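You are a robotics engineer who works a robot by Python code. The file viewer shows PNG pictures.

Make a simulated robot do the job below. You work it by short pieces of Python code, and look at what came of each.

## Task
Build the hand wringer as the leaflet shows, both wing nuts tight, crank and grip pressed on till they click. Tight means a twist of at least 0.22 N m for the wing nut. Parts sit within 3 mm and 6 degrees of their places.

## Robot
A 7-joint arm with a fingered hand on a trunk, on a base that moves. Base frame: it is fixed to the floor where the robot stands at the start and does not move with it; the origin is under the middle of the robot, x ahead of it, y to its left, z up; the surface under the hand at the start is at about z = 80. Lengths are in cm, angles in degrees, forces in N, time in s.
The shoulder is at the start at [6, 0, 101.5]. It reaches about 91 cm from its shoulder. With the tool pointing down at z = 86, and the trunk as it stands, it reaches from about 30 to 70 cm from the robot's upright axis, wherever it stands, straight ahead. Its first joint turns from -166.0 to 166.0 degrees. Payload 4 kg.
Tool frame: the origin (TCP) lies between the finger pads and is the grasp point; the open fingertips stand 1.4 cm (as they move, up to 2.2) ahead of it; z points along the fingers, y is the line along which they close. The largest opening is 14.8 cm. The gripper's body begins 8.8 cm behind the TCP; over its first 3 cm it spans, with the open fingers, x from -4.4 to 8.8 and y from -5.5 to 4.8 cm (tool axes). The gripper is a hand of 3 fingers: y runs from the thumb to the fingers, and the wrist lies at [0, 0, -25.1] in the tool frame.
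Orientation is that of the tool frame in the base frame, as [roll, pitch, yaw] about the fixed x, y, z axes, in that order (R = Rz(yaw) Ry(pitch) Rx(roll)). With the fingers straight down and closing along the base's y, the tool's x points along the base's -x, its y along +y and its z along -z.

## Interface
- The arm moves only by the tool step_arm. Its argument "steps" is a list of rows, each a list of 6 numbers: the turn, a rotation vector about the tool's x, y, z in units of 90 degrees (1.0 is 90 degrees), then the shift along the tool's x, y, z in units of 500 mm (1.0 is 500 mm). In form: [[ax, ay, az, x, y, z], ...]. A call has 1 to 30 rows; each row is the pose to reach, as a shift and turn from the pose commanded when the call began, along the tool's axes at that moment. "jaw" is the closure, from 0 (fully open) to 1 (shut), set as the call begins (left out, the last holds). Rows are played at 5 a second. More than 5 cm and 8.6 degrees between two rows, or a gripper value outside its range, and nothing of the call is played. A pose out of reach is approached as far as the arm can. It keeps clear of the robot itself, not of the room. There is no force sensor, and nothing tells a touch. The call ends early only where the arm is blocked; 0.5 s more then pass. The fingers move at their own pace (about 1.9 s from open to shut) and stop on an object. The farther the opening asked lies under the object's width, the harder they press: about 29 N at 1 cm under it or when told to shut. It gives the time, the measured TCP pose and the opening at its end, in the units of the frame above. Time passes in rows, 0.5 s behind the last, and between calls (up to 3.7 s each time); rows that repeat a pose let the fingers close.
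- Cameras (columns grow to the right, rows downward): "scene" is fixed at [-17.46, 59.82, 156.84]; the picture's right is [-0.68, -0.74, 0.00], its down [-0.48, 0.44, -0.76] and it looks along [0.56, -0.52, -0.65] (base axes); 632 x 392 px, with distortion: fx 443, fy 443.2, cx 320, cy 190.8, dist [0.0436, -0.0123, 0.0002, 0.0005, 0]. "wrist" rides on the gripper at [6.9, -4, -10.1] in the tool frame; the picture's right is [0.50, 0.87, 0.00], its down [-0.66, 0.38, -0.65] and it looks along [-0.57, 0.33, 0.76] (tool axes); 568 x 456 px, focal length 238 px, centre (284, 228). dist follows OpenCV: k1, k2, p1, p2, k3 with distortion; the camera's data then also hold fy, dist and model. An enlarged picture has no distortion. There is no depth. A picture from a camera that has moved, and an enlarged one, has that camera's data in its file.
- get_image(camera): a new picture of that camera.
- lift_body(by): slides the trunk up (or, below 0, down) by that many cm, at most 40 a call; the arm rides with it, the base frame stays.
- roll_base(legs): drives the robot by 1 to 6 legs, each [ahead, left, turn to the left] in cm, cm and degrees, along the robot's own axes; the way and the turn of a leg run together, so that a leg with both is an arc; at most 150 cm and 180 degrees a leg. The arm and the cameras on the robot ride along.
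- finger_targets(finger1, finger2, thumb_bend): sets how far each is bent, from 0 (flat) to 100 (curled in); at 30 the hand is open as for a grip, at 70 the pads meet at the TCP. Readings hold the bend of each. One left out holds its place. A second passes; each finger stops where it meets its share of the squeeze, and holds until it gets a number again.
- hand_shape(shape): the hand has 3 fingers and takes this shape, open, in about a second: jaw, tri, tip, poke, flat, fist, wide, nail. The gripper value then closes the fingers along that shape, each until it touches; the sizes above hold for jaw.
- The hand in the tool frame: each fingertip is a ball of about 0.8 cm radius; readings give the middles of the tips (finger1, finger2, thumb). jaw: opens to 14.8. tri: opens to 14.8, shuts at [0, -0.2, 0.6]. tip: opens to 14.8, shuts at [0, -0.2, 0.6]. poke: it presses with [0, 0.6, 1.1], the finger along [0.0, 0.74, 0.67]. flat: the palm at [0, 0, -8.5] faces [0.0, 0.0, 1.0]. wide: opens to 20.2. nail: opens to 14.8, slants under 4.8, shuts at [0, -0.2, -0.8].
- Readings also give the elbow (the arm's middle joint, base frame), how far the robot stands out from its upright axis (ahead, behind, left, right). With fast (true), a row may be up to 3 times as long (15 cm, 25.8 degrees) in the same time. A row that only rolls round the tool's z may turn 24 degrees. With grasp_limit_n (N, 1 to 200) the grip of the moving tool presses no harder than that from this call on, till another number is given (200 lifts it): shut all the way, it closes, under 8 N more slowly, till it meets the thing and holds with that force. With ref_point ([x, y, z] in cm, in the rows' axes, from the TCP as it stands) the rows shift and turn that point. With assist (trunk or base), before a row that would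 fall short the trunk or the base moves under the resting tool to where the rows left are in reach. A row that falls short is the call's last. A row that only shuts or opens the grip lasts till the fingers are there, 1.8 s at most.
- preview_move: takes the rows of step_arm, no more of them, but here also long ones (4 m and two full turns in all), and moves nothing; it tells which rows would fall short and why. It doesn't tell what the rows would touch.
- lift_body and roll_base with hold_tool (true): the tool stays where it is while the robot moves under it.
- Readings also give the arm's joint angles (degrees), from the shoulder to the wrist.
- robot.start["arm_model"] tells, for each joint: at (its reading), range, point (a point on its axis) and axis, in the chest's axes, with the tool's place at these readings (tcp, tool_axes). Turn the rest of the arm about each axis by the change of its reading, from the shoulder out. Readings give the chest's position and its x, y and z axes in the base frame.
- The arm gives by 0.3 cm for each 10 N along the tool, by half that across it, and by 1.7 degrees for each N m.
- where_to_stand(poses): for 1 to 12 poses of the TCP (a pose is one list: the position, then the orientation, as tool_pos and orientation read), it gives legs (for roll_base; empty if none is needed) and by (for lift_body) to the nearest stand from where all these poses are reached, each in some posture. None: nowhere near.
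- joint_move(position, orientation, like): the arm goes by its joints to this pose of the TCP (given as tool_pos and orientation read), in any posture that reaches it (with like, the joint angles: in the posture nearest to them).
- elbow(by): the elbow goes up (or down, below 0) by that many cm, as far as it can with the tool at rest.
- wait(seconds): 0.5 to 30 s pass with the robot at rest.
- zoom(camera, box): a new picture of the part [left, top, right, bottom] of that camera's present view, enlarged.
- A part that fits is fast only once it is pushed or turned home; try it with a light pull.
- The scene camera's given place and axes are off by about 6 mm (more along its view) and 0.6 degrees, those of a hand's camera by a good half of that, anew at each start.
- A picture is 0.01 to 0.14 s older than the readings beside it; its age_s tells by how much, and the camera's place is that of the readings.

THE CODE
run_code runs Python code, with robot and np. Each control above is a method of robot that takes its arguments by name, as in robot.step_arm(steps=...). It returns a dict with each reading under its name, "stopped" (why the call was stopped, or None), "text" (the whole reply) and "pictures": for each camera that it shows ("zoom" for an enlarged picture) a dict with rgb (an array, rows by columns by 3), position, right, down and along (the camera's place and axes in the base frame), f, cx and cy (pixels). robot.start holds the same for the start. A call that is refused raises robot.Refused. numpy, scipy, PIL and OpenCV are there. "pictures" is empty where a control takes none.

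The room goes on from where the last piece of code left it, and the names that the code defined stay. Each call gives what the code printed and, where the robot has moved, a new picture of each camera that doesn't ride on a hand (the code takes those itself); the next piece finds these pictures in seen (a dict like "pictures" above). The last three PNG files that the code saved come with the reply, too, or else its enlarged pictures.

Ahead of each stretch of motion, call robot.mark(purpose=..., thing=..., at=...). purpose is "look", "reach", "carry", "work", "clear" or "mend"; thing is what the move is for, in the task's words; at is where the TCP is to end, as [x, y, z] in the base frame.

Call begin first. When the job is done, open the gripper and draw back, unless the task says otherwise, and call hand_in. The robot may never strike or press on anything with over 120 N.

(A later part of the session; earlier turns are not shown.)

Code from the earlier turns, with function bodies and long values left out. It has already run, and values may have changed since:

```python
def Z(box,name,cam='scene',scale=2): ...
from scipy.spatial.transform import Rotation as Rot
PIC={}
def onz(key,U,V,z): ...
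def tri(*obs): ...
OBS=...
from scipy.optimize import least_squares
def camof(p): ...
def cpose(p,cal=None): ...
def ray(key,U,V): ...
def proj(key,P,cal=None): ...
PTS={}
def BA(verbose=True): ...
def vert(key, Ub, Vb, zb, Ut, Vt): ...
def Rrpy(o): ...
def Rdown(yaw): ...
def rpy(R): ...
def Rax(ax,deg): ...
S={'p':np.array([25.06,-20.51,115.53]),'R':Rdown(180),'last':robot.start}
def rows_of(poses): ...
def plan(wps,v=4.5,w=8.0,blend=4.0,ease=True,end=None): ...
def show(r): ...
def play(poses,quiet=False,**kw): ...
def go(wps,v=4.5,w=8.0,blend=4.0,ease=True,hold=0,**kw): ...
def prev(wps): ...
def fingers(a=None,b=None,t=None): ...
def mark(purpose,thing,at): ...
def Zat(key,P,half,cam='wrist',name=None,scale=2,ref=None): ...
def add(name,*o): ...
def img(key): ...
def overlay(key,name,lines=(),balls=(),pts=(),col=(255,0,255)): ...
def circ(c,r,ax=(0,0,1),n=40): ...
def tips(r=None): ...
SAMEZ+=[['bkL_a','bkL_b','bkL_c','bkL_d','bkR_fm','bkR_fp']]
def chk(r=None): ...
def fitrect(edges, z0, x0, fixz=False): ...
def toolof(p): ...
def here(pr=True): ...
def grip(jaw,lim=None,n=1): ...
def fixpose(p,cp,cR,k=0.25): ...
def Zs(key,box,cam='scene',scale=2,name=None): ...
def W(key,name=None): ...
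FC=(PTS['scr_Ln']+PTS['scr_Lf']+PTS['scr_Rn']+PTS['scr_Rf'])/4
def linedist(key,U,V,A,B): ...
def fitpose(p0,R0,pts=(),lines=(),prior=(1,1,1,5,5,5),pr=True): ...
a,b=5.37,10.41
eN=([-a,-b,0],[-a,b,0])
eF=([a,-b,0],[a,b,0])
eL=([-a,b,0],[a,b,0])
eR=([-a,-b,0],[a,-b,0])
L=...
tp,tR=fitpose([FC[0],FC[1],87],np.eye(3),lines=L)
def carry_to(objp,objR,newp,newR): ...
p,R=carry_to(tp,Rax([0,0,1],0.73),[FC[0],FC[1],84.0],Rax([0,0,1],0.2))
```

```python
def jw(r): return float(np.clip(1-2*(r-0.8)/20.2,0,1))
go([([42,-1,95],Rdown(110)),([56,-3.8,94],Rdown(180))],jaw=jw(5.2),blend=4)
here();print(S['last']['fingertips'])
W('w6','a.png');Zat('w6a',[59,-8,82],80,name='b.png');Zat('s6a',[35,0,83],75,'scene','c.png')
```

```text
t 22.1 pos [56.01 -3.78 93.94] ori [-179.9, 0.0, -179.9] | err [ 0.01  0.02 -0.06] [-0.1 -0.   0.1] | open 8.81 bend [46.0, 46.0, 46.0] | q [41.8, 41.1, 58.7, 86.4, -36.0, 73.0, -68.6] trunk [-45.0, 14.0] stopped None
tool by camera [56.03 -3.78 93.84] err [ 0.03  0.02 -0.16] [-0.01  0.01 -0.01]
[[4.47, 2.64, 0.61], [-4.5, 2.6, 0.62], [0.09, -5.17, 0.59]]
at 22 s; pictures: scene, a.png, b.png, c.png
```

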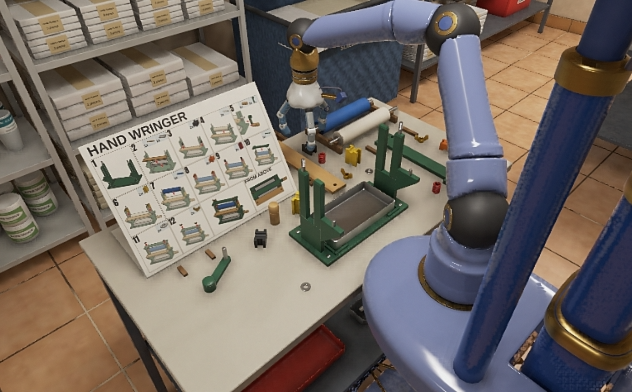

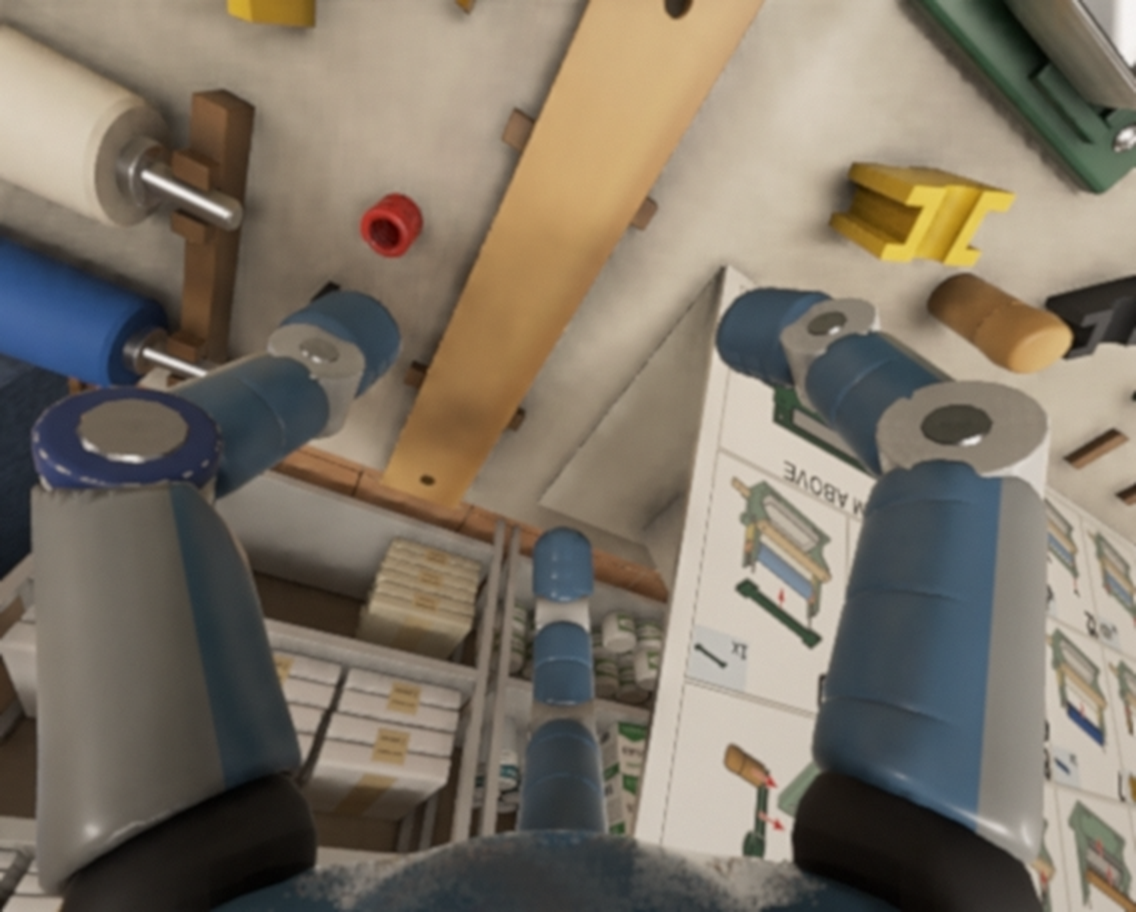

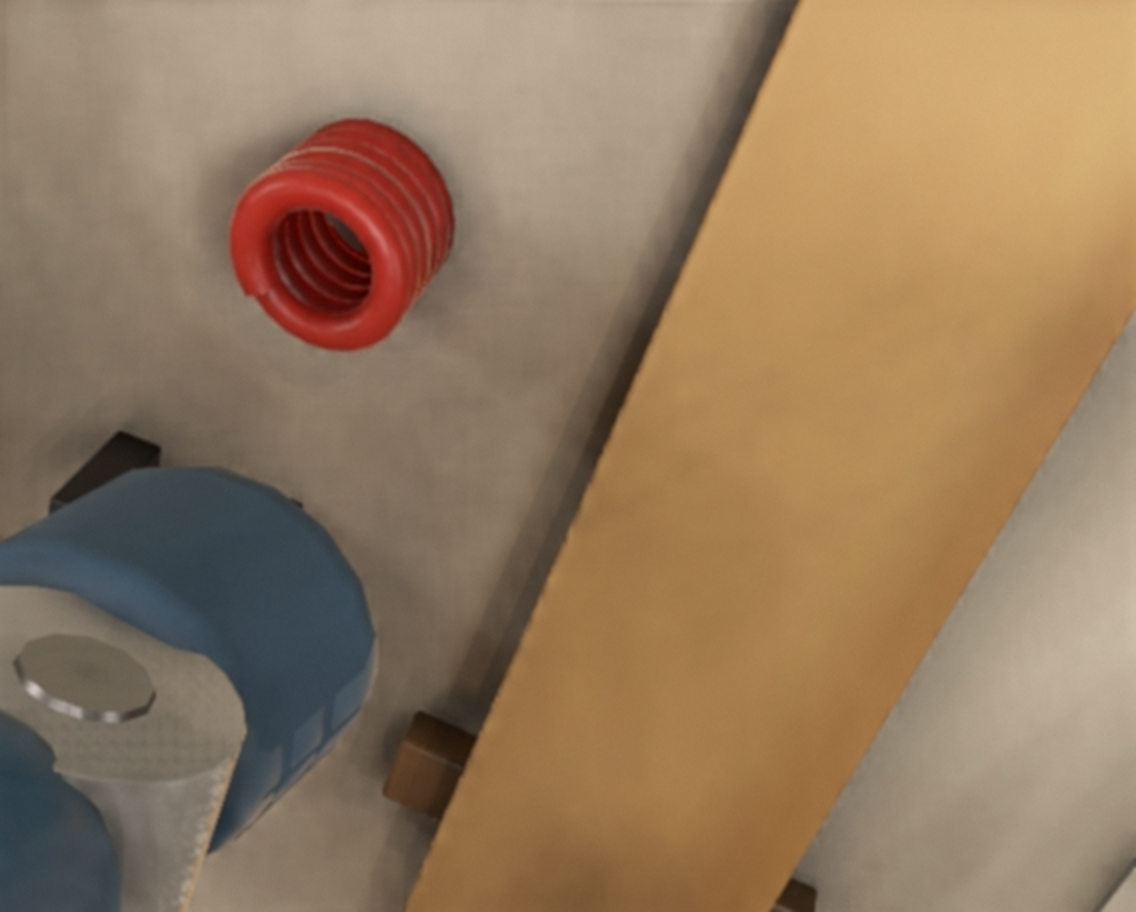

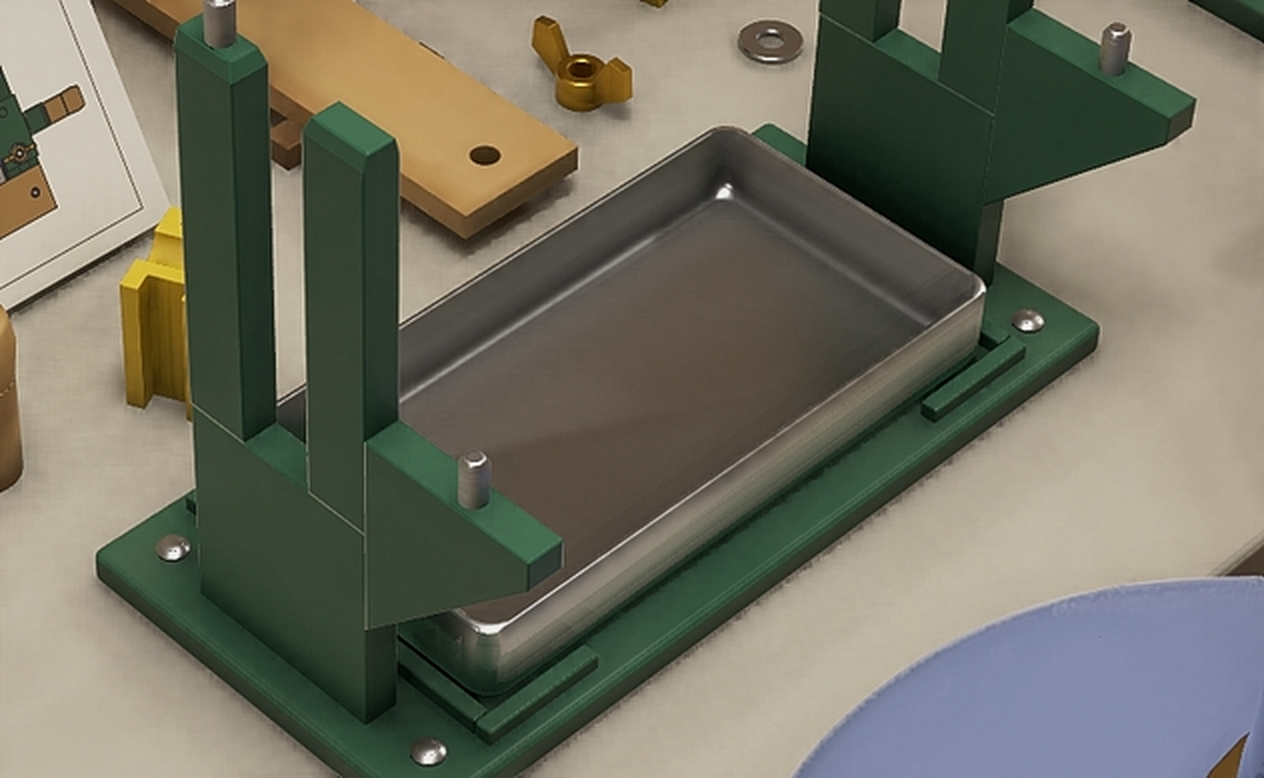

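```python
Zat('w6b',[71.5,-5,82.2],50,name='a.png');Zat('w6c',[62,-17,83],70,name='b.png');Zat('w6d',[46,9,84],70,name='c.png');Zat('w6e',[46.3,-5,82],60)
L=[(*eF,'s6a',400,326),(*eF,'s6a',705,133),(*eR,'s6a',745,130),(*eR,'s6a',975,274),(*eN,'s6a',975,301),(*eN,'s6a',510,625),(*eL,'s6a',456,611)]
tp,tR=fitpose([FC[0],FC[1],84.1],np.eye(3),lines=L,prior=(1,1,0.01,.01,.01,5))
```

```text
pos [35.41  0.24 84.1 ] rpy [ 0.    0.   -0.08] delta [ 0.23 -0.26 -0.    0.    0.   -0.08] sd [0.04 0.05 0.01 0.01 0.01 0.23] 
 res [ 0.5 -0.2  0.3  0.4  0.2 -0.4 -0.6]
at 22 s; pictures: a.png, b.png, c.png
```

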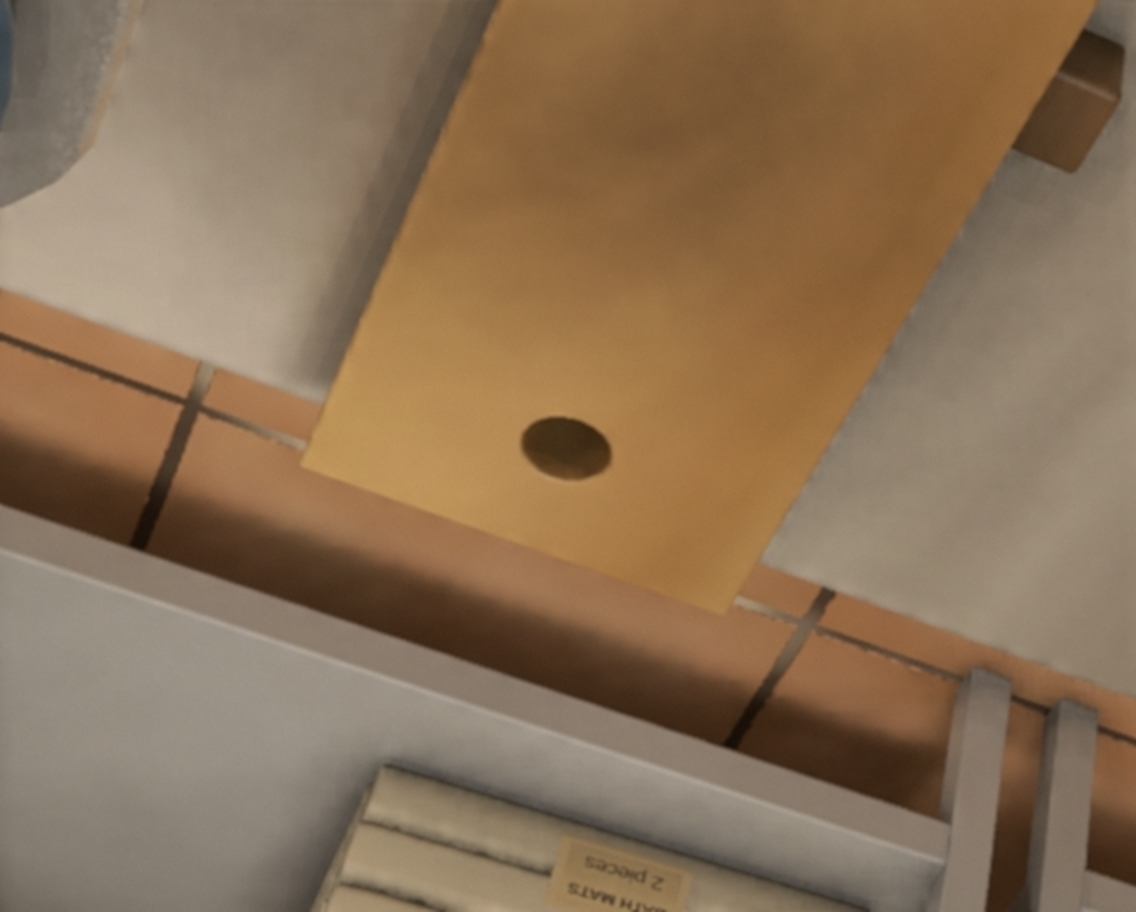

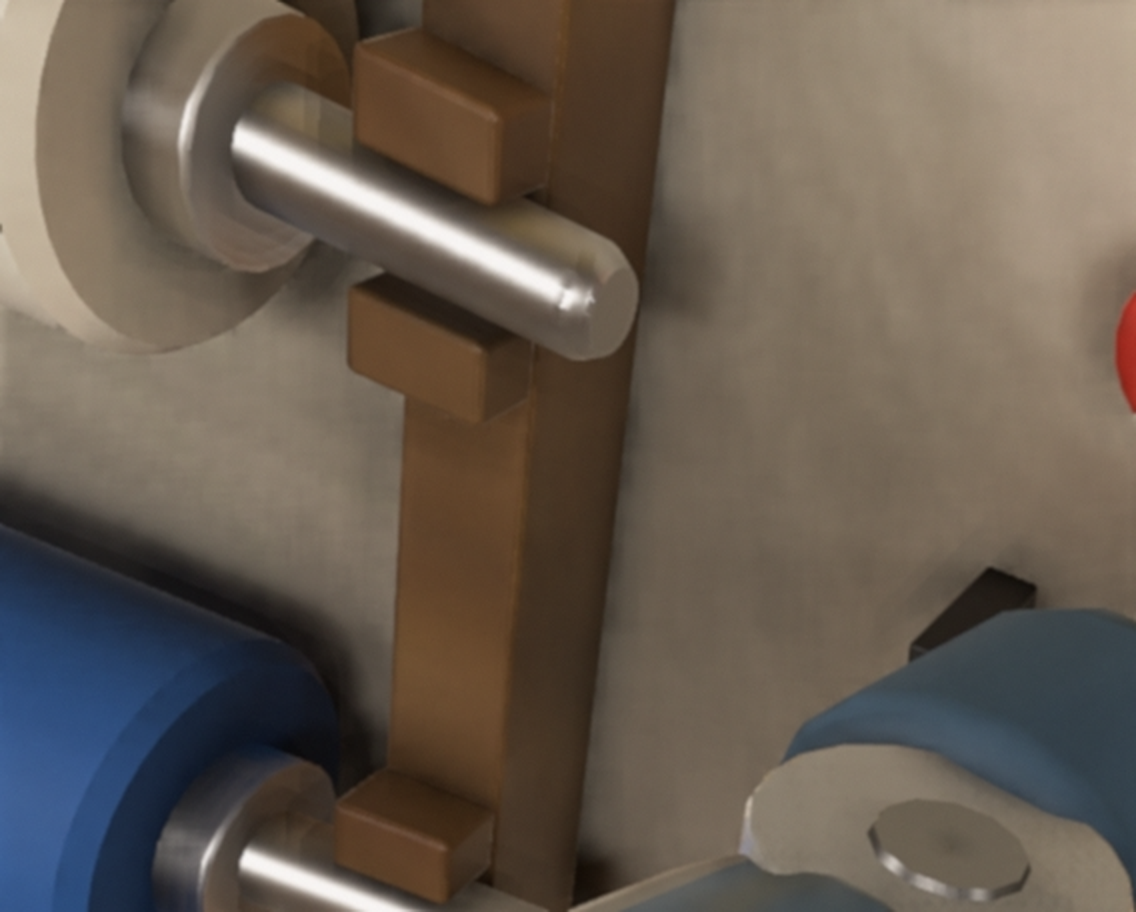

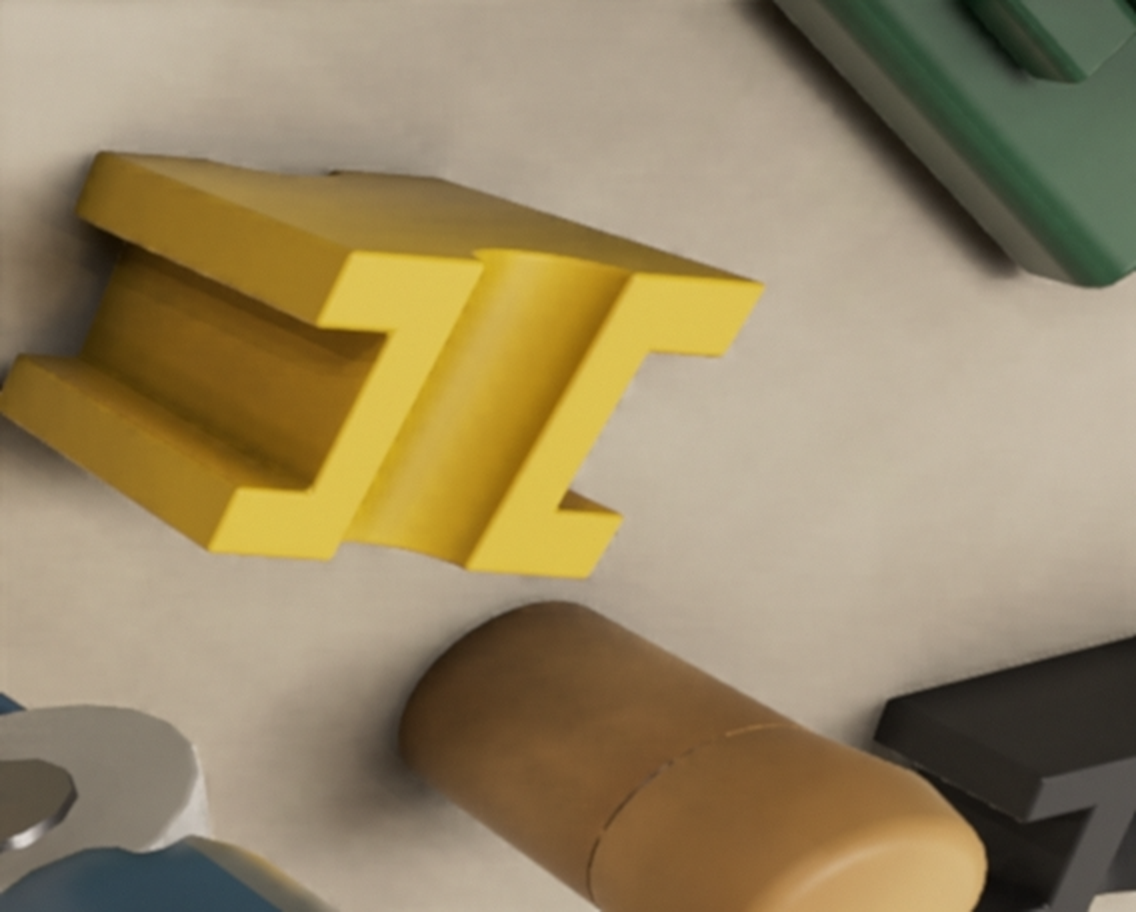

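```python
add('brd_f',('w6b',566,448),('w0e',523,693),('w1',514,552));add('brd_n',('w6',677,4))
add('brd_cm',('w6b',301,465),('w0e',432,699));add('brd_cp',('w6b',727,615),('w0e',571,744))
add('spr1',('w6a',322,258));add('wsh_L',('w6c',613,306),('s_ro1',692,399))
add('ylL_a',('w6d',353,252),('w1L',219,624));add('ylL_b',('w6d',766,283),('w1L',312,586),('s_gb',916,152));add('ylL_c',('w6d',588,577),('w1L',336,637),('s_gb',829,145));add('ylL_d',('w6d',208,551),('w1L',243,672),('s_gb',903,32))
OBS['ylL_b']=OBS['ylL_b'][:2];add('scr_Lf',('w6',1124,140));add('grip_top',('w6',1043,347))
OBS['brd_n']=OBS['brd_n'][:2]
SAMEZ+=[['brd_f','brd_n','brd_cm','brd_cp'],['ylL_a','ylL_b','ylL_c','ylL_d','ylR_fp','ylR_fm','ylR_np']]
for k in ['hub_top','blkA_fl','blkA_fr']: pass
dp=BA(verbose=['washL','washR','scr_Ln','scr_Lf','scr_Rn','scr_Rf','studL','studR','pinL','pinR','brd_f','brd_n','brd_cm','brd_cp','spr1','wsh_L','ylL_a','ylL_b','ylL_c','ylL_d','grip_top']);print(dp)
print(np.linalg.norm(PTS['brd_f']-PTS['brd_n']),np.linalg.norm(PTS['pinL']-PTS['pinR']))
z=PTS['brd_f'][2];print('hole',np.linalg.norm(onz('w6b',520,440,z)-onz('w6b',612,456,z)))
```

```text
cal {'scene': array([ 0.31, -0.11,  0.8 ,  0.11,  0.12,  0.36]), 'wrist': array([0.02, 0.07, 0.08, 0.05, 0.21, 0.32])} sd [0.23 0.23 0.26 0.07 0.12 0.09 0.11 0.18 0.23 0.09 0.1  0.11] rms 0.5399272614422905
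  big grip_top w0c [2.02 1.67]
scr_Rn [ 30.17 -11.99  81.69] [0.11 0.11 0.28]
scr_Rf [ 40.56 -11.98  81.69] [0.11 0.1  0.28]
scr_Lf [40.51 13.03 81.69] [0.09 0.09 0.28]
scr_Ln [30.1  13.   81.69] [0.09 0.1  0.28]
pinR [ 28.65 -11.96  93.59] [0.11 0.11 0.27]
pinL [28.61 12.99 93.59] [0.09 0.1  0.27]
studR [ 33.07 -11.97 104.36] [0.1  0.1  0.27]
washR [ 45.64 -17.68  80.67] [0.12 0.11 0.28]
spr1 [ 57.93 -11.17  83.06] [0.1  0.09 0.28]
washL [27.91 21.67 80.67] [0.09 0.11 0.28]
grip_top [47.67 14.22 86.25] [0.09 0.08 0.28]
studL [ 37.6   13.02 104.35] [0.09 0.09 0.27]
brd_n [46.36 -4.97 82.39] [0.13 0.12 0.31]
brd_f [71.43 -4.94 82.39] [0.17 0.09 0.31]
brd_cm [73.13 -7.4  82.39] [0.18 0.09 0.31]
brd_cp [73.11 -2.41 82.39] [0.18 0.09 0.31]
wsh_L [ 60.28 -16.54  83.19] [0.14 0.13 0.32]
ylL_a [46.3   4.87 85.26] [0.09 0.09 0.28]
ylL_b [44.64  8.23 85.26] [0.09 0.09 0.28]
ylL_c [46.9   9.36 85.26] [0.08 0.08 0.28]
ylL_d [48.57  5.97 85.26] [0.08 0.08 0.28]
[[ 0.01  0.01 -0.01  0.05  0.   -0.02]
 [-0.03 -0.02  0.02 -0.05  0.06  0.02]
 [ 0.01  0.    0.02 -0.   -0.04 -0.03]
 [ 0.01  0.01 -0.02  0.    0.    0.02]]
25.070864225893278 24.956973642426764
hole 0.999228059478777
at 22 s; pictures: none, as the robot has not moved
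```

```python
print('supports',[onz('w6',U,V,81.45) for U,V in [(512,110),(502,138),(657,205),(645,230)]],[onz('w6a',U,V,81.45) for U,V in [(407,740),(384,793)]])
R=Rdown(180.07);G=np.array([59.5,-3.85,82.3])
go([(G+[0,0,6],R),(G,R,2.0)],jaw=jw(4.95),blend=3)
here()
Zat('w7a',[60,-6,82],130,name='a.png')
fingers(51,51,60)
here()
W('w7','b.png');Zat('s7',G,40,'scene','c.png')
```

```text
supports [array([51.83, -8.5 , 81.45]), array([52.85, -8.45, 81.45]), array([51.73, -1.64, 81.45]), array([52.81, -1.49, 81.45])] [array([64.78, -8.39, 81.45]), array([65.87, -8.41, 81.45])]
t 23.8 pos [59.44 -3.85 82.14] ori [-179.9, -0.1, -179.9] | err [-0.06  0.   -0.16] [-0.1   0.1   0.03] | open 8.26 bend [48.0, 48.0, 48.0] | q [35.0, 53.9, 50.8, 84.1, -44.4, 63.5, -65.5] trunk [-45.0, 14.0] stopped None
tool by camera [59.37 -3.92 82.32] err [-0.13 -0.07  0.02] [ 0.03  0.02 -0.09]
t 25.0 pos [59.42 -3.81 82.19] ori [-179.8, 0.0, -179.9] | err [-0.08  0.04 -0.11] [-0.2  -0.    0.03] | open 5.63 bend [51.0, 51.0, 56.0] | q [34.9, 53.8, 50.8, 84.2, -44.5, 63.4, -65.4] trunk [-45.0, 14.0] stopped None
tips [[3.64, 2.2, 0.57], [-3.83, 2.21, 0.57], [0.07, -3.81, 0.81]]
tool by camera [59.36 -3.89 82.36] err [-0.14 -0.04  0.06] [-0.1  -0.05 -0.09]
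at 25 s; pictures: scene, a.png, b.png, c.png
```

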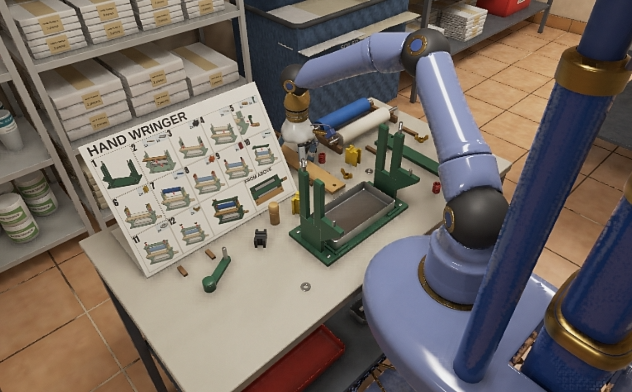

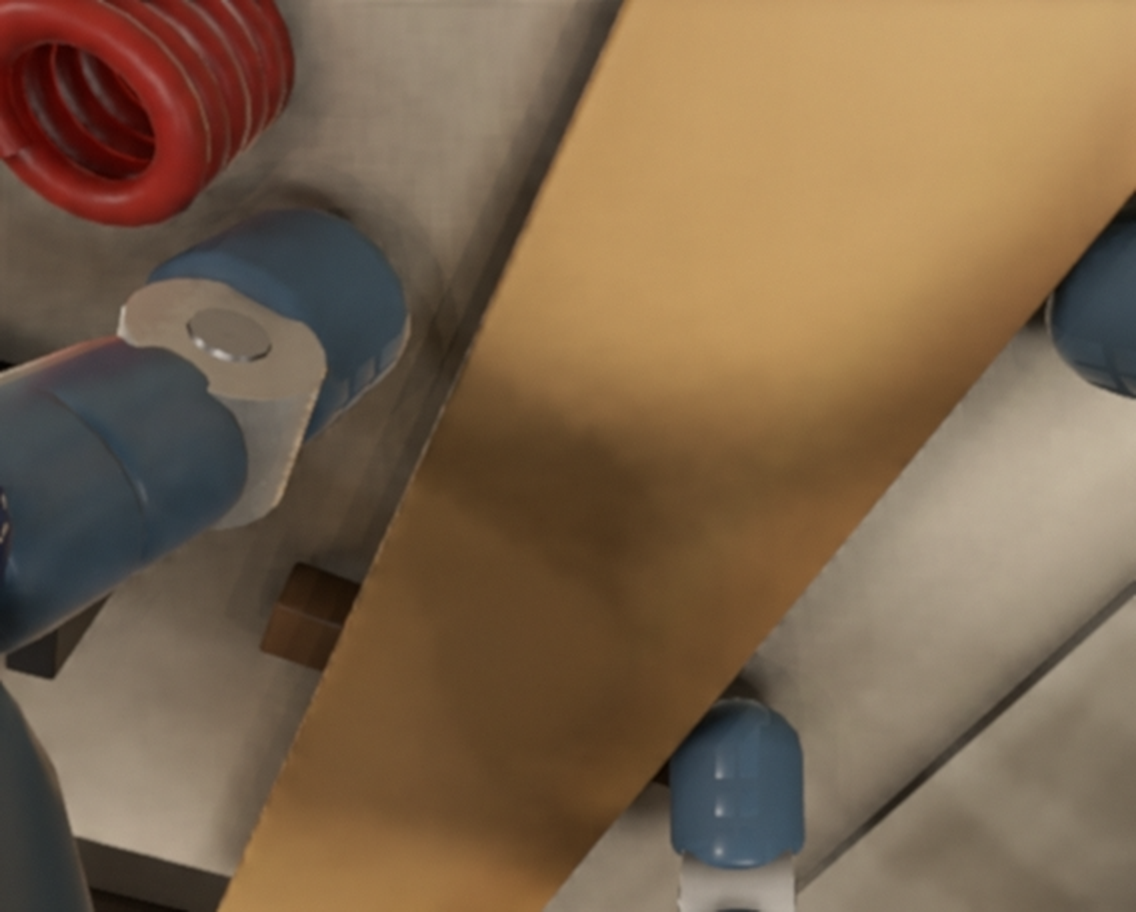

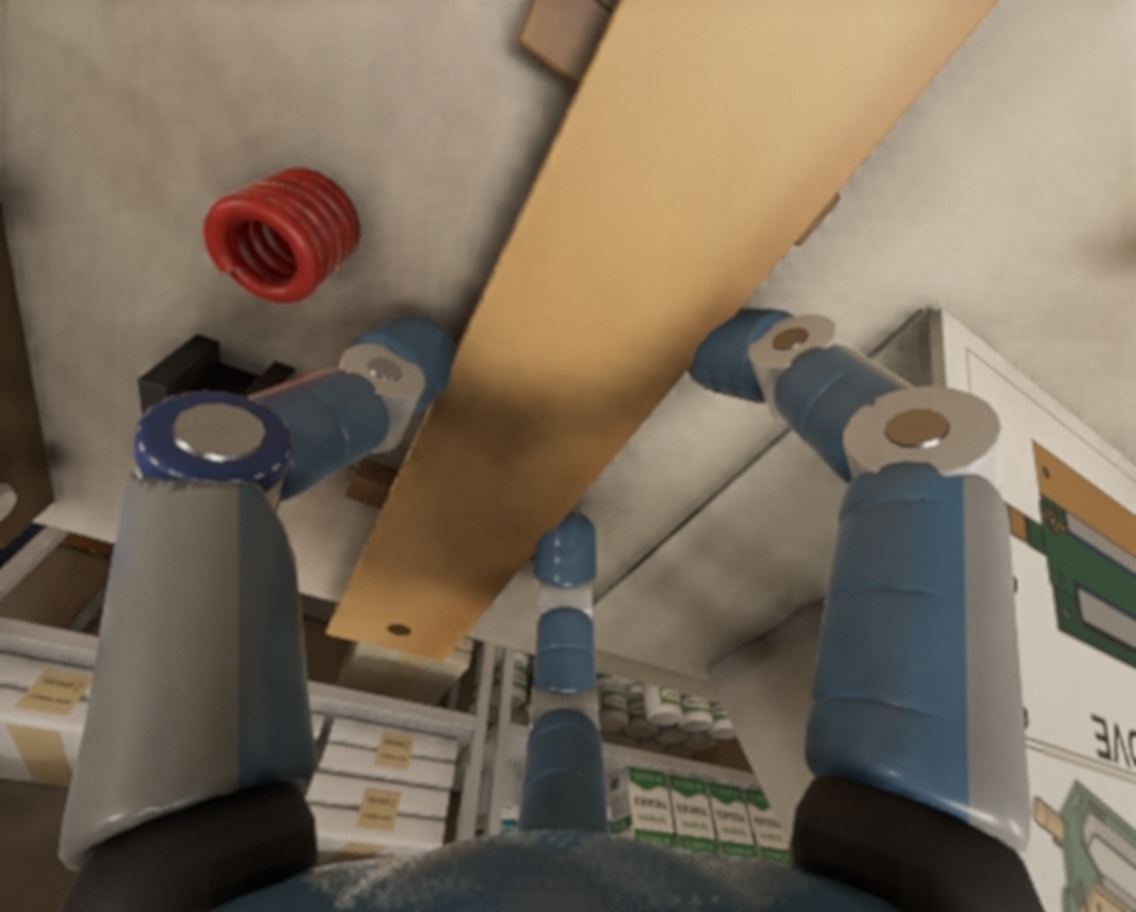

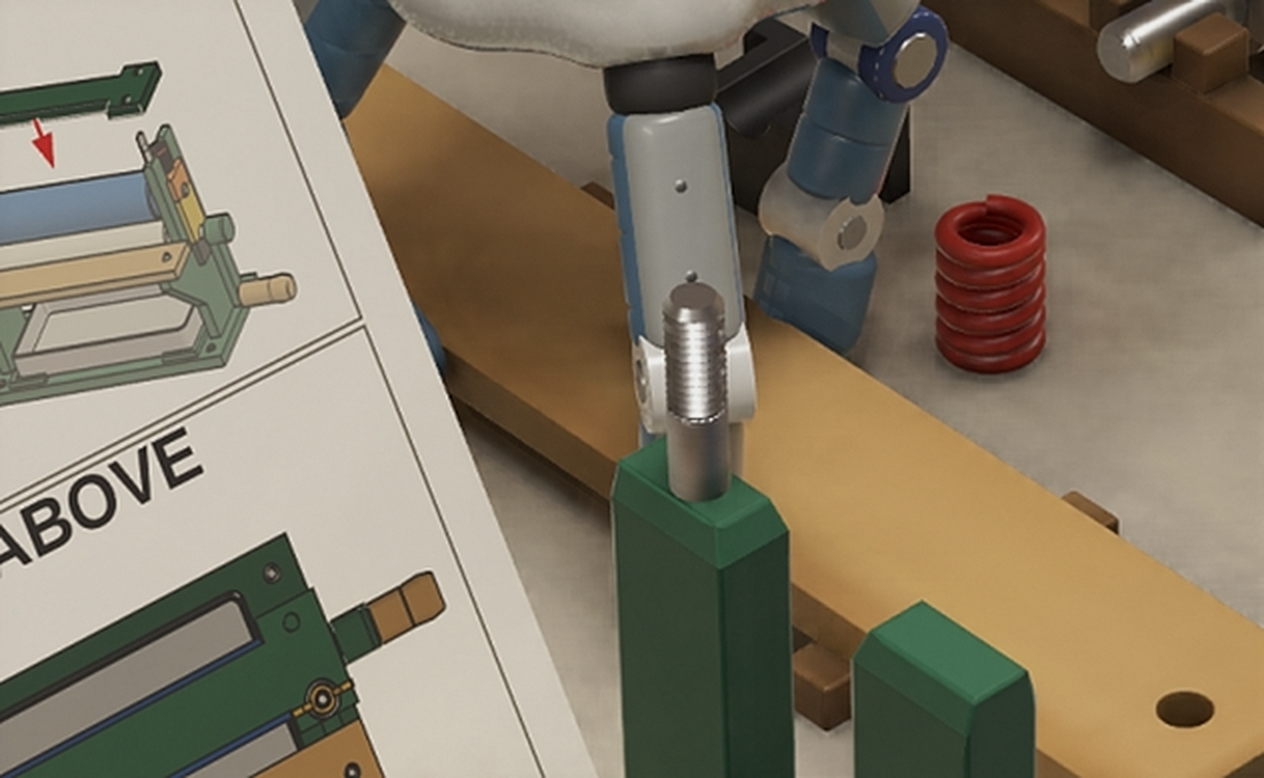

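```python
mark('carry','wooden board',[29.6,0.5,93])
go([(S['p']+[0,0,4],S['R'],1.5)])
here();print(S['last']['fingertips'])
W('w8','a.png');Zat('w8b',[71.4,-4.7,86.4],50,name='b.png');Zat('s8',[48,-4.7,86.4],40,'scene','c.png')
```

```text
t 26.0 pos [59.49 -3.97 86.22] ori [-179.9, 0.0, -179.9] | err [-0.01 -0.12 -0.08] [-0.1  -0.    0.03] | open 5.63 bend [51.0, 51.0, 56.0] | q [35.6, 50.7, 52.5, 82.3, -41.6, 67.6, -67.3] trunk [-45.0, 14.0] stopped None
tool by camera [59.44 -4.   86.2 ] err [-0.06 -0.15 -0.1 ] [-0.04 -0.02 -0.04]
[[3.71, 2.16, 0.6], [-3.83, 2.07, 0.58], [0.08, -3.99, 0.9]]
at 26 s; pictures: scene, a.png, b.png, c.png
```

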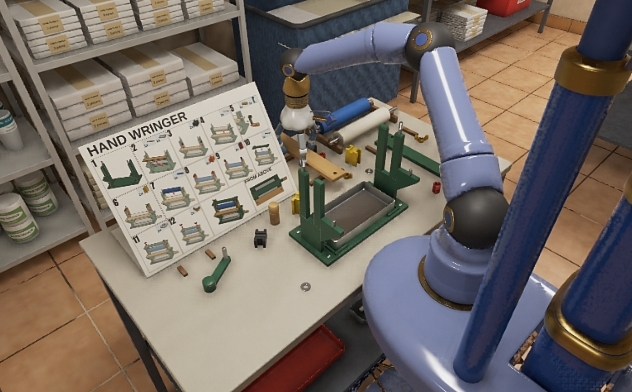

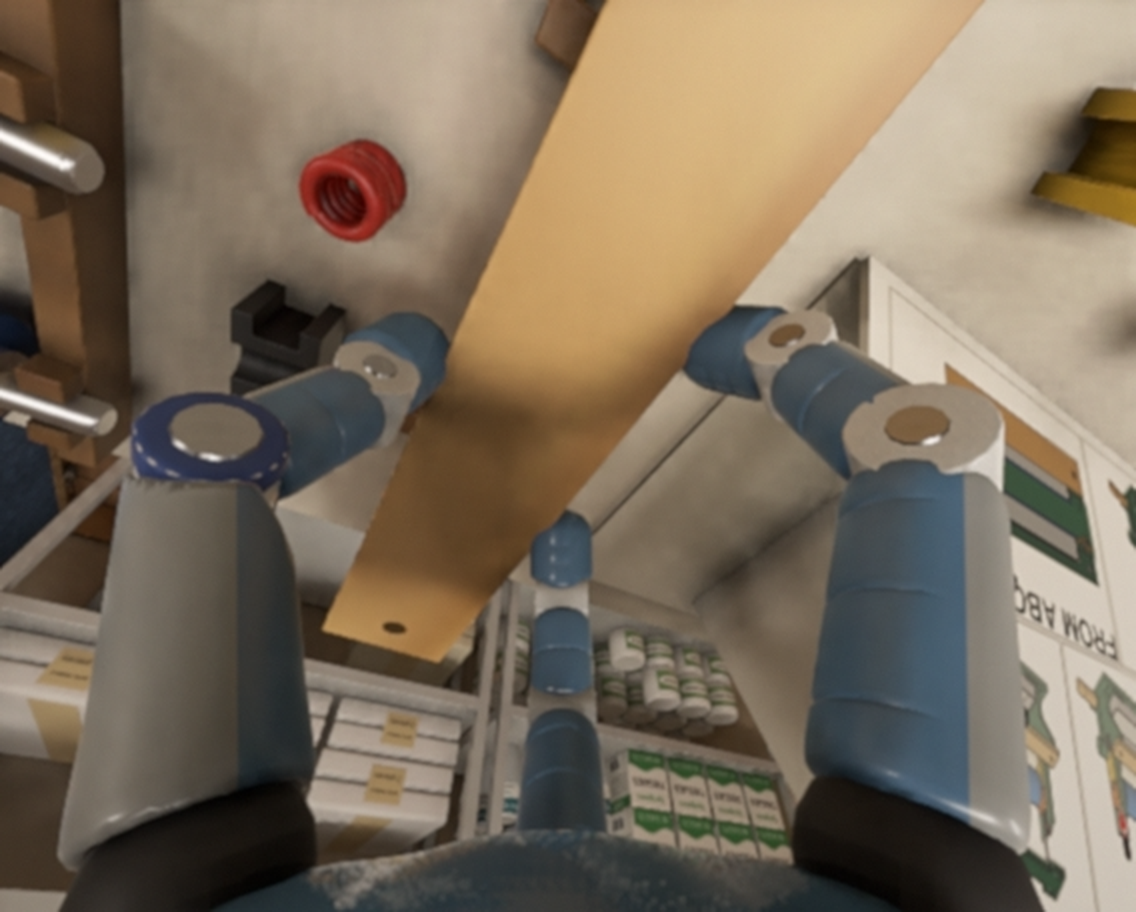

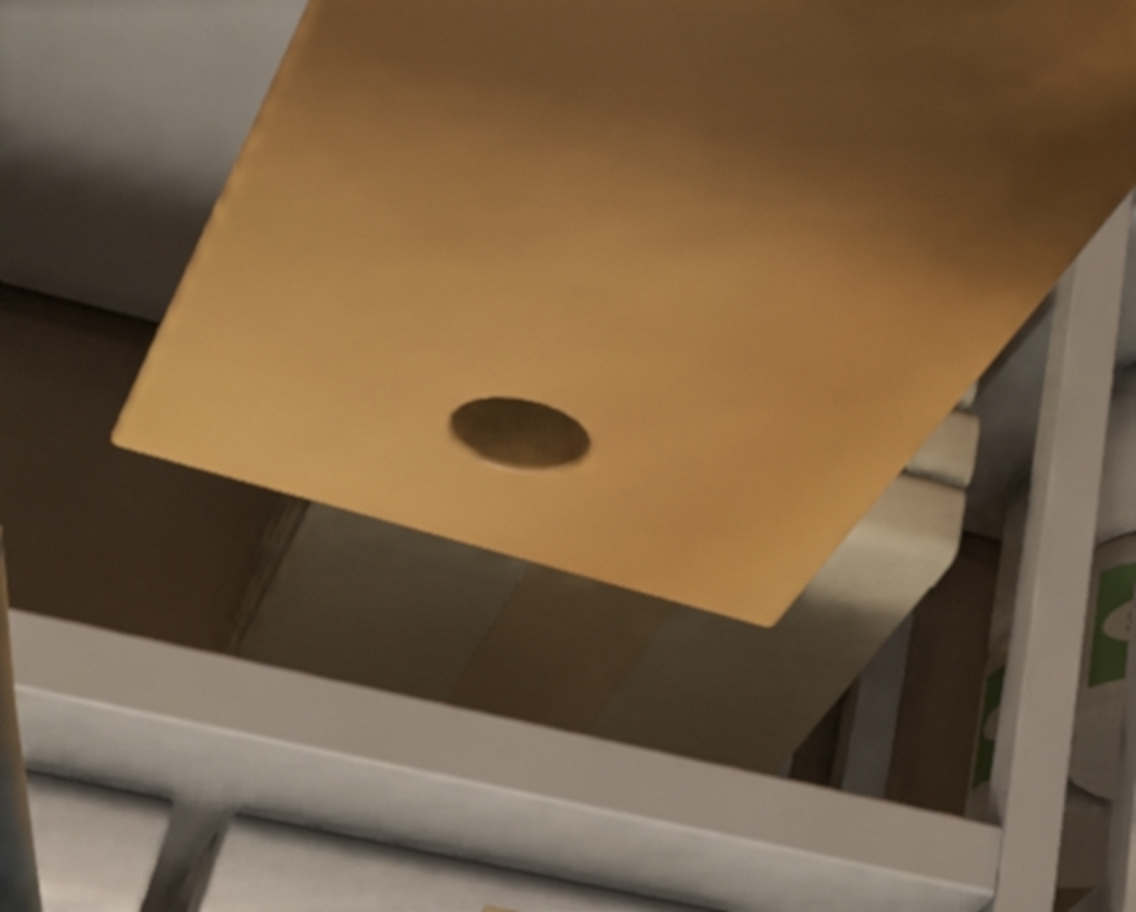

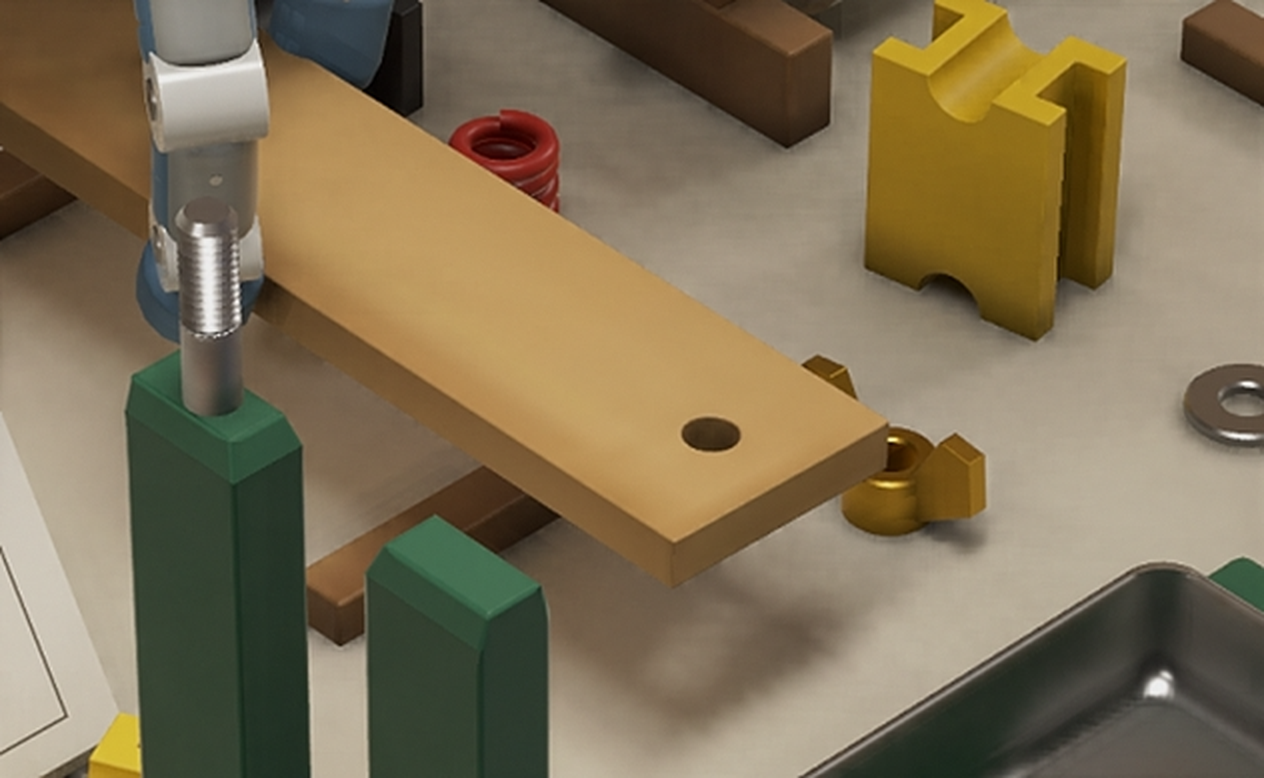

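```python
hl,hw=14.2,2.5
bP=([-hl,hw,0],[hl,hw,0]);bM=([-hl,-hw,0],[hl,-hw,0])
bp,bR=fitpose([58.9,-4.8,86.4],np.eye(3),pts=[([12.5,0,0],'w8b',519,432),([hl,-hw,0],'w8b',108,442),([hl,hw,0],'w8b',772,629),([-12.5,0,0],'s8',711,434),([-hl,hw,0],'s8',672,543),([-hl,-hw,0],'s8',890,423)],
 lines=[(*bM,'w8',606,0),(*bM,'w8',470,300),(*bP,'w8',985,0),(*bP,'w8',750,287),(*bP,'s8',0,102),(*bM,'s8',330,72)])
PC=(PTS['pinL']+PTS['pinR'])/2;fy=np.degrees(np.arctan2(*(PTS['pinR']-PTS['pinL'])[1::-1]));print(PC,fy)
newR=Rax([0,0,1],fy)
p,R=carry_to(bp,bR,PC+[0,0,0.95+0.9],newR);print(p,rpy(R))
go([([58,-4.5,96],S['R']),([50,-6,108.5],Rdown(165)),(p+[-1,0,108.5-p[2]],R),(p+[-0.6,0,4],R,3),(p,R,1.5)],blend=5)
here()
Zat('w9',PTS['pinR']+[0,0,1],70,name='a.png');Zat('s9L',PTS['pinL']+[0,0,1],30,'scene','b.png');Zat('s9R',PTS['pinR']+[0,0,1],30,'scene','c.png');W('w9f')
```

```text
pos [58.97 -4.96 86.27] rpy [ 2.31 -0.48  0.11] delta [ 0.07 -0.16 -0.13  2.31 -0.48  0.12] sd [0.03 0.02 0.02 0.37 0.07 0.08] 
 res [ 0.5 -0.   0.5 -0.4  0.3 -0.1 -1.1  0.5  0.1  0.3 -0.4 -0.1 -0.5 -0.6  0.6  1.   1.7  1.4]
[28.63  0.52 93.59] -89.90231018780517
[29.74 -0.02 95.43] [-177.69   -0.48   90.04]
t 30.7 pos [29.72  0.11 95.4 ] ori [-177.5, -0.4, 90.0] | err [-0.02  0.13 -0.03] [-0.08  0.19 -0.04] | open 5.6 bend [51.0, 51.0, 56.0] | q [77.2, -33.4, 57.8, 136.4, 29.5, 68.5, -37.2] trunk [-45.0, 14.0] stopped None
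tool by camera [29.86  0.08 95.39] err [ 0.12  0.1  -0.03] [ 0.04  0.07 -0.02]
at 31 s; pictures: scene, a.png, b.png, c.png
```

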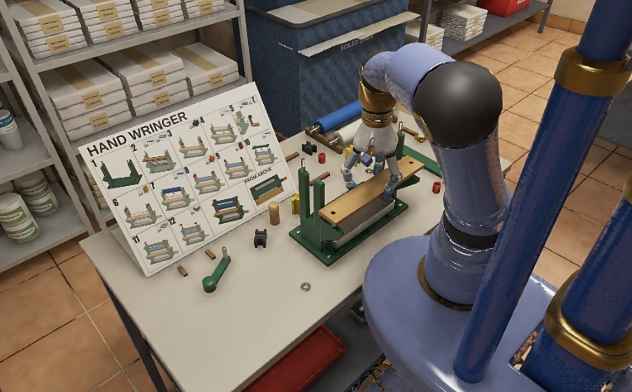

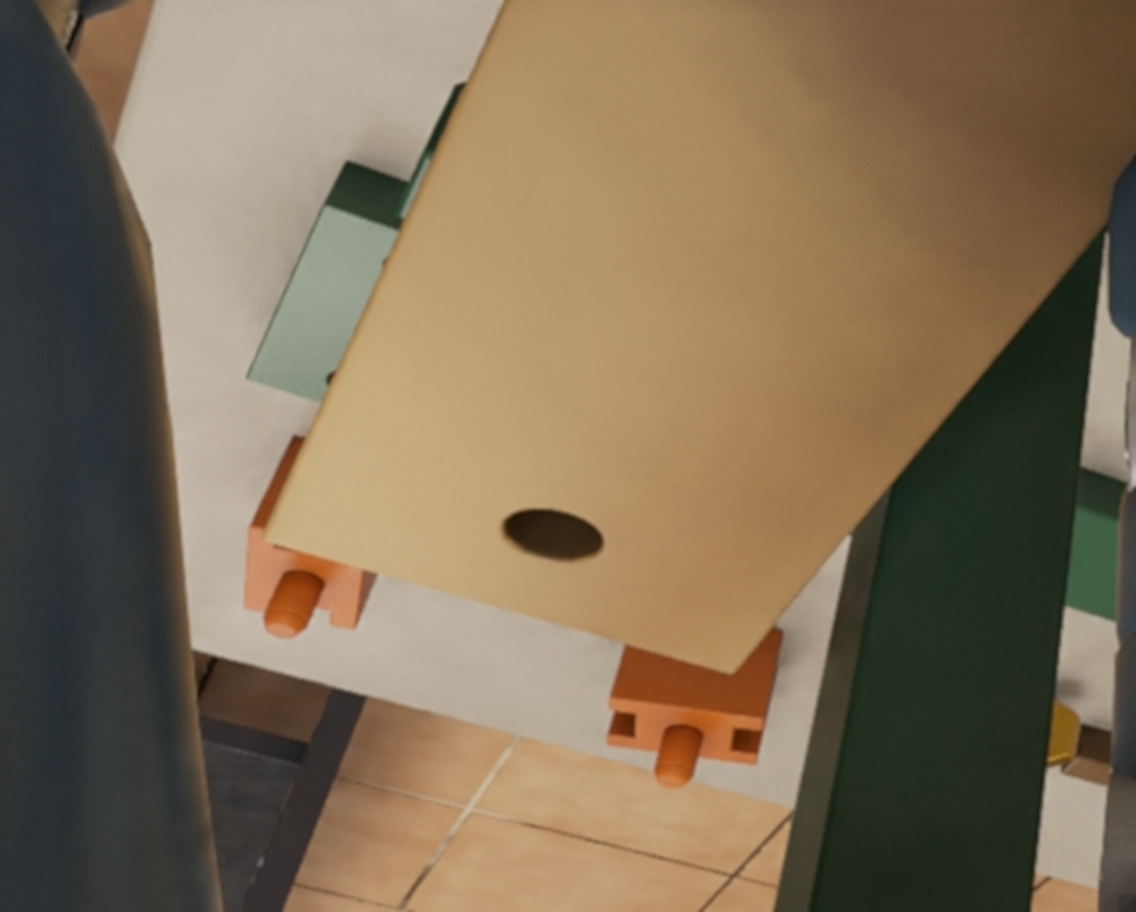

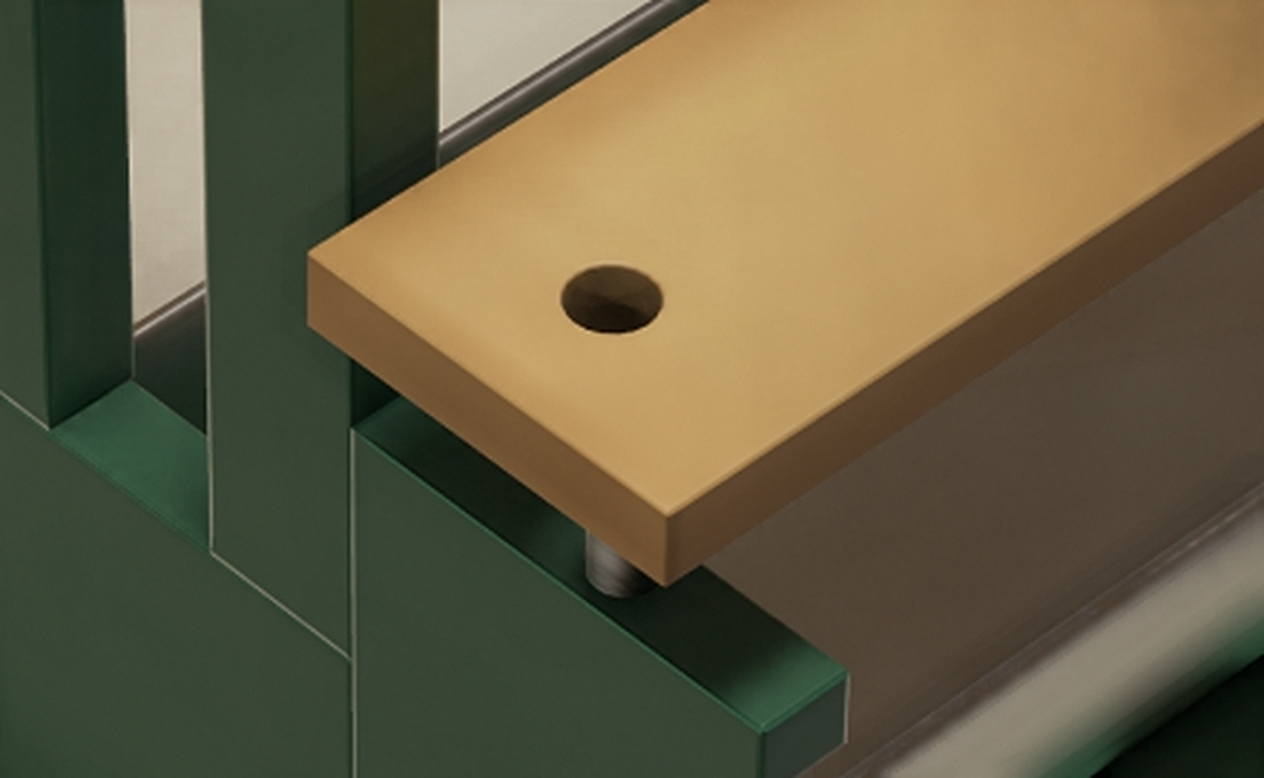

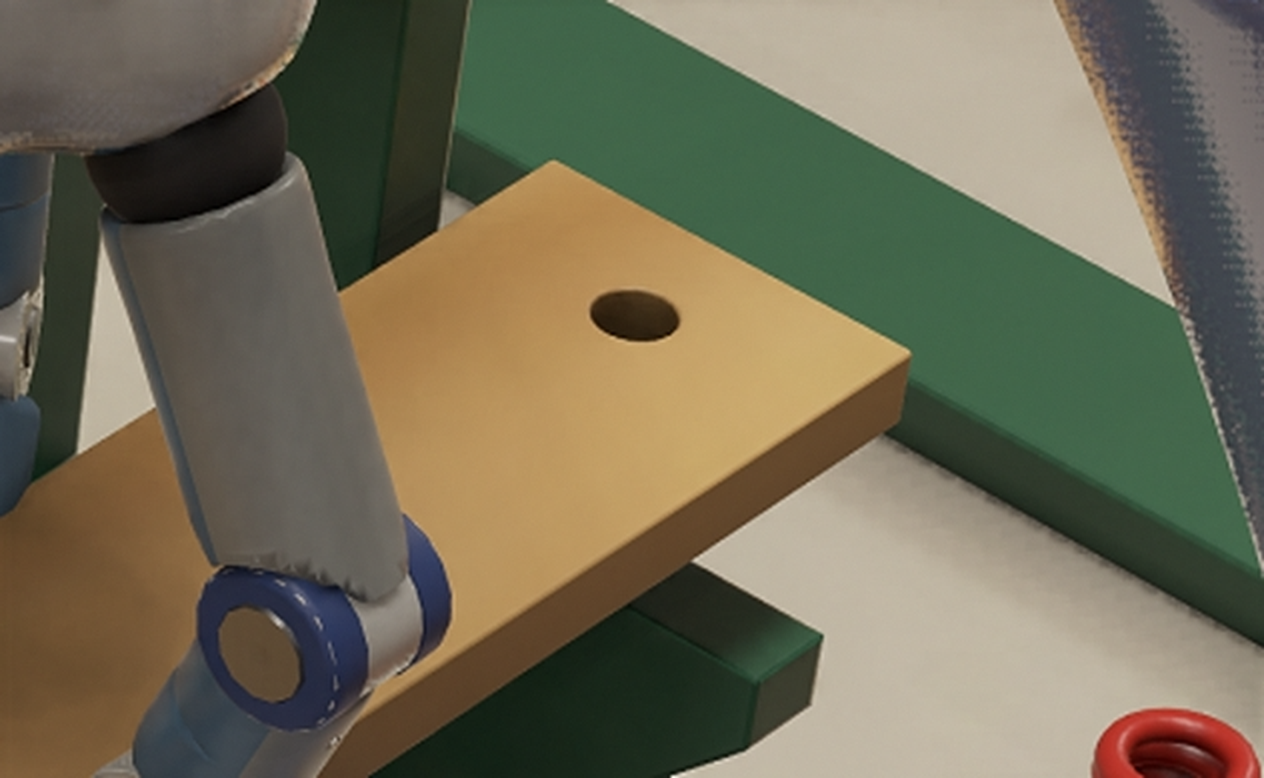

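```python
add('b9_h',('w9',553,534),('s9R',635,315));add('b9_cm',('w9',263,541),('s9R',912,354));add('b9_cp',('w9',734,675),('s9R',553,159))
add('or1_nm',('w9',608,745));add('or1_fp',('w9',766,718));add('or2_fm',('w9',355,628));add('bar_c_np',('w9',327,205))
dp=BA(verbose=['pinL','pinR','b9_h','b9_cm','b9_cp']);print(dp[-1])
PC=(PTS['pinL']+PTS['pinR'])/2
bp,bR=fitpose(PC+[0,0,1.85],newR,pts=[([12.5,0,0],'w9',553,534),([hl,-hw,0],'w9',263,541),([hl,hw,0],'w9',734,675),([12.5,0,0],'s9R',635,315),([hl,-hw,0],'s9R',912,354),([hl,hw,0],'s9R',553,159),([-12.5,0,0],'s9L',612,298),([-hl,hw,0],'s9L',307,252),([-hl,-hw,0],'s9L',667,518)],
 lines=[(*bM,'w9',505,0),(*bP,'w9',1105,224)])
print('holes-pins',bp+bR@[12.5,0,0]-PTS['pinR'],bp+bR@[-12.5,0,0]-PTS['pinL'])
img('w9f').save('a.png')
```

```text
cal {'scene': array([ 0.24, -0.1 ,  0.74,  0.11,  0.16,  0.39]), 'wrist': array([0.06, 0.07, 0.04, 0.05, 0.19, 0.36])} sd [0.18 0.23 0.24 0.07 0.09 0.08 0.08 0.18 0.22 0.08 0.09 0.1 ] rms 0.5372989967028223
  big grip_top w0c [2.02 1.64]
pinR [ 28.61 -11.93  93.61] [0.08 0.08 0.27]
pinL [28.59 13.03 93.61] [0.08 0.07 0.27]
b9_h [ 28.66 -11.72  95.66] [0.08 0.15 0.28]
b9_cm [ 26.23 -13.46  95.62] [0.08 0.13 0.28]
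b9_cp [ 31.14 -13.42  95.65] [0.08 0.18 0.29]
[ 0.01  0.    0.01 -0.01 -0.02  0.01]
pos [28.69  0.72 95.74] rpy [ -0.11   0.53 -90.01] delta [ 0.09  0.17  0.28  0.53  0.11 -0.11] sd [0.02 0.04 0.04 0.08 0.34 0.08] 
 res [ 0.7  0.3 -1.2 -0.7  1.2 -0.   0.3  0.7  1.4 -0.1 -0.1  0.1  0.2  0.6 -0.8  0.   0.6 -0.2  0.4 -1.8]
holes-pins [0.08 0.15 2.01] [0.11 0.19 2.25]
at 31 s; pictures: a.png
```

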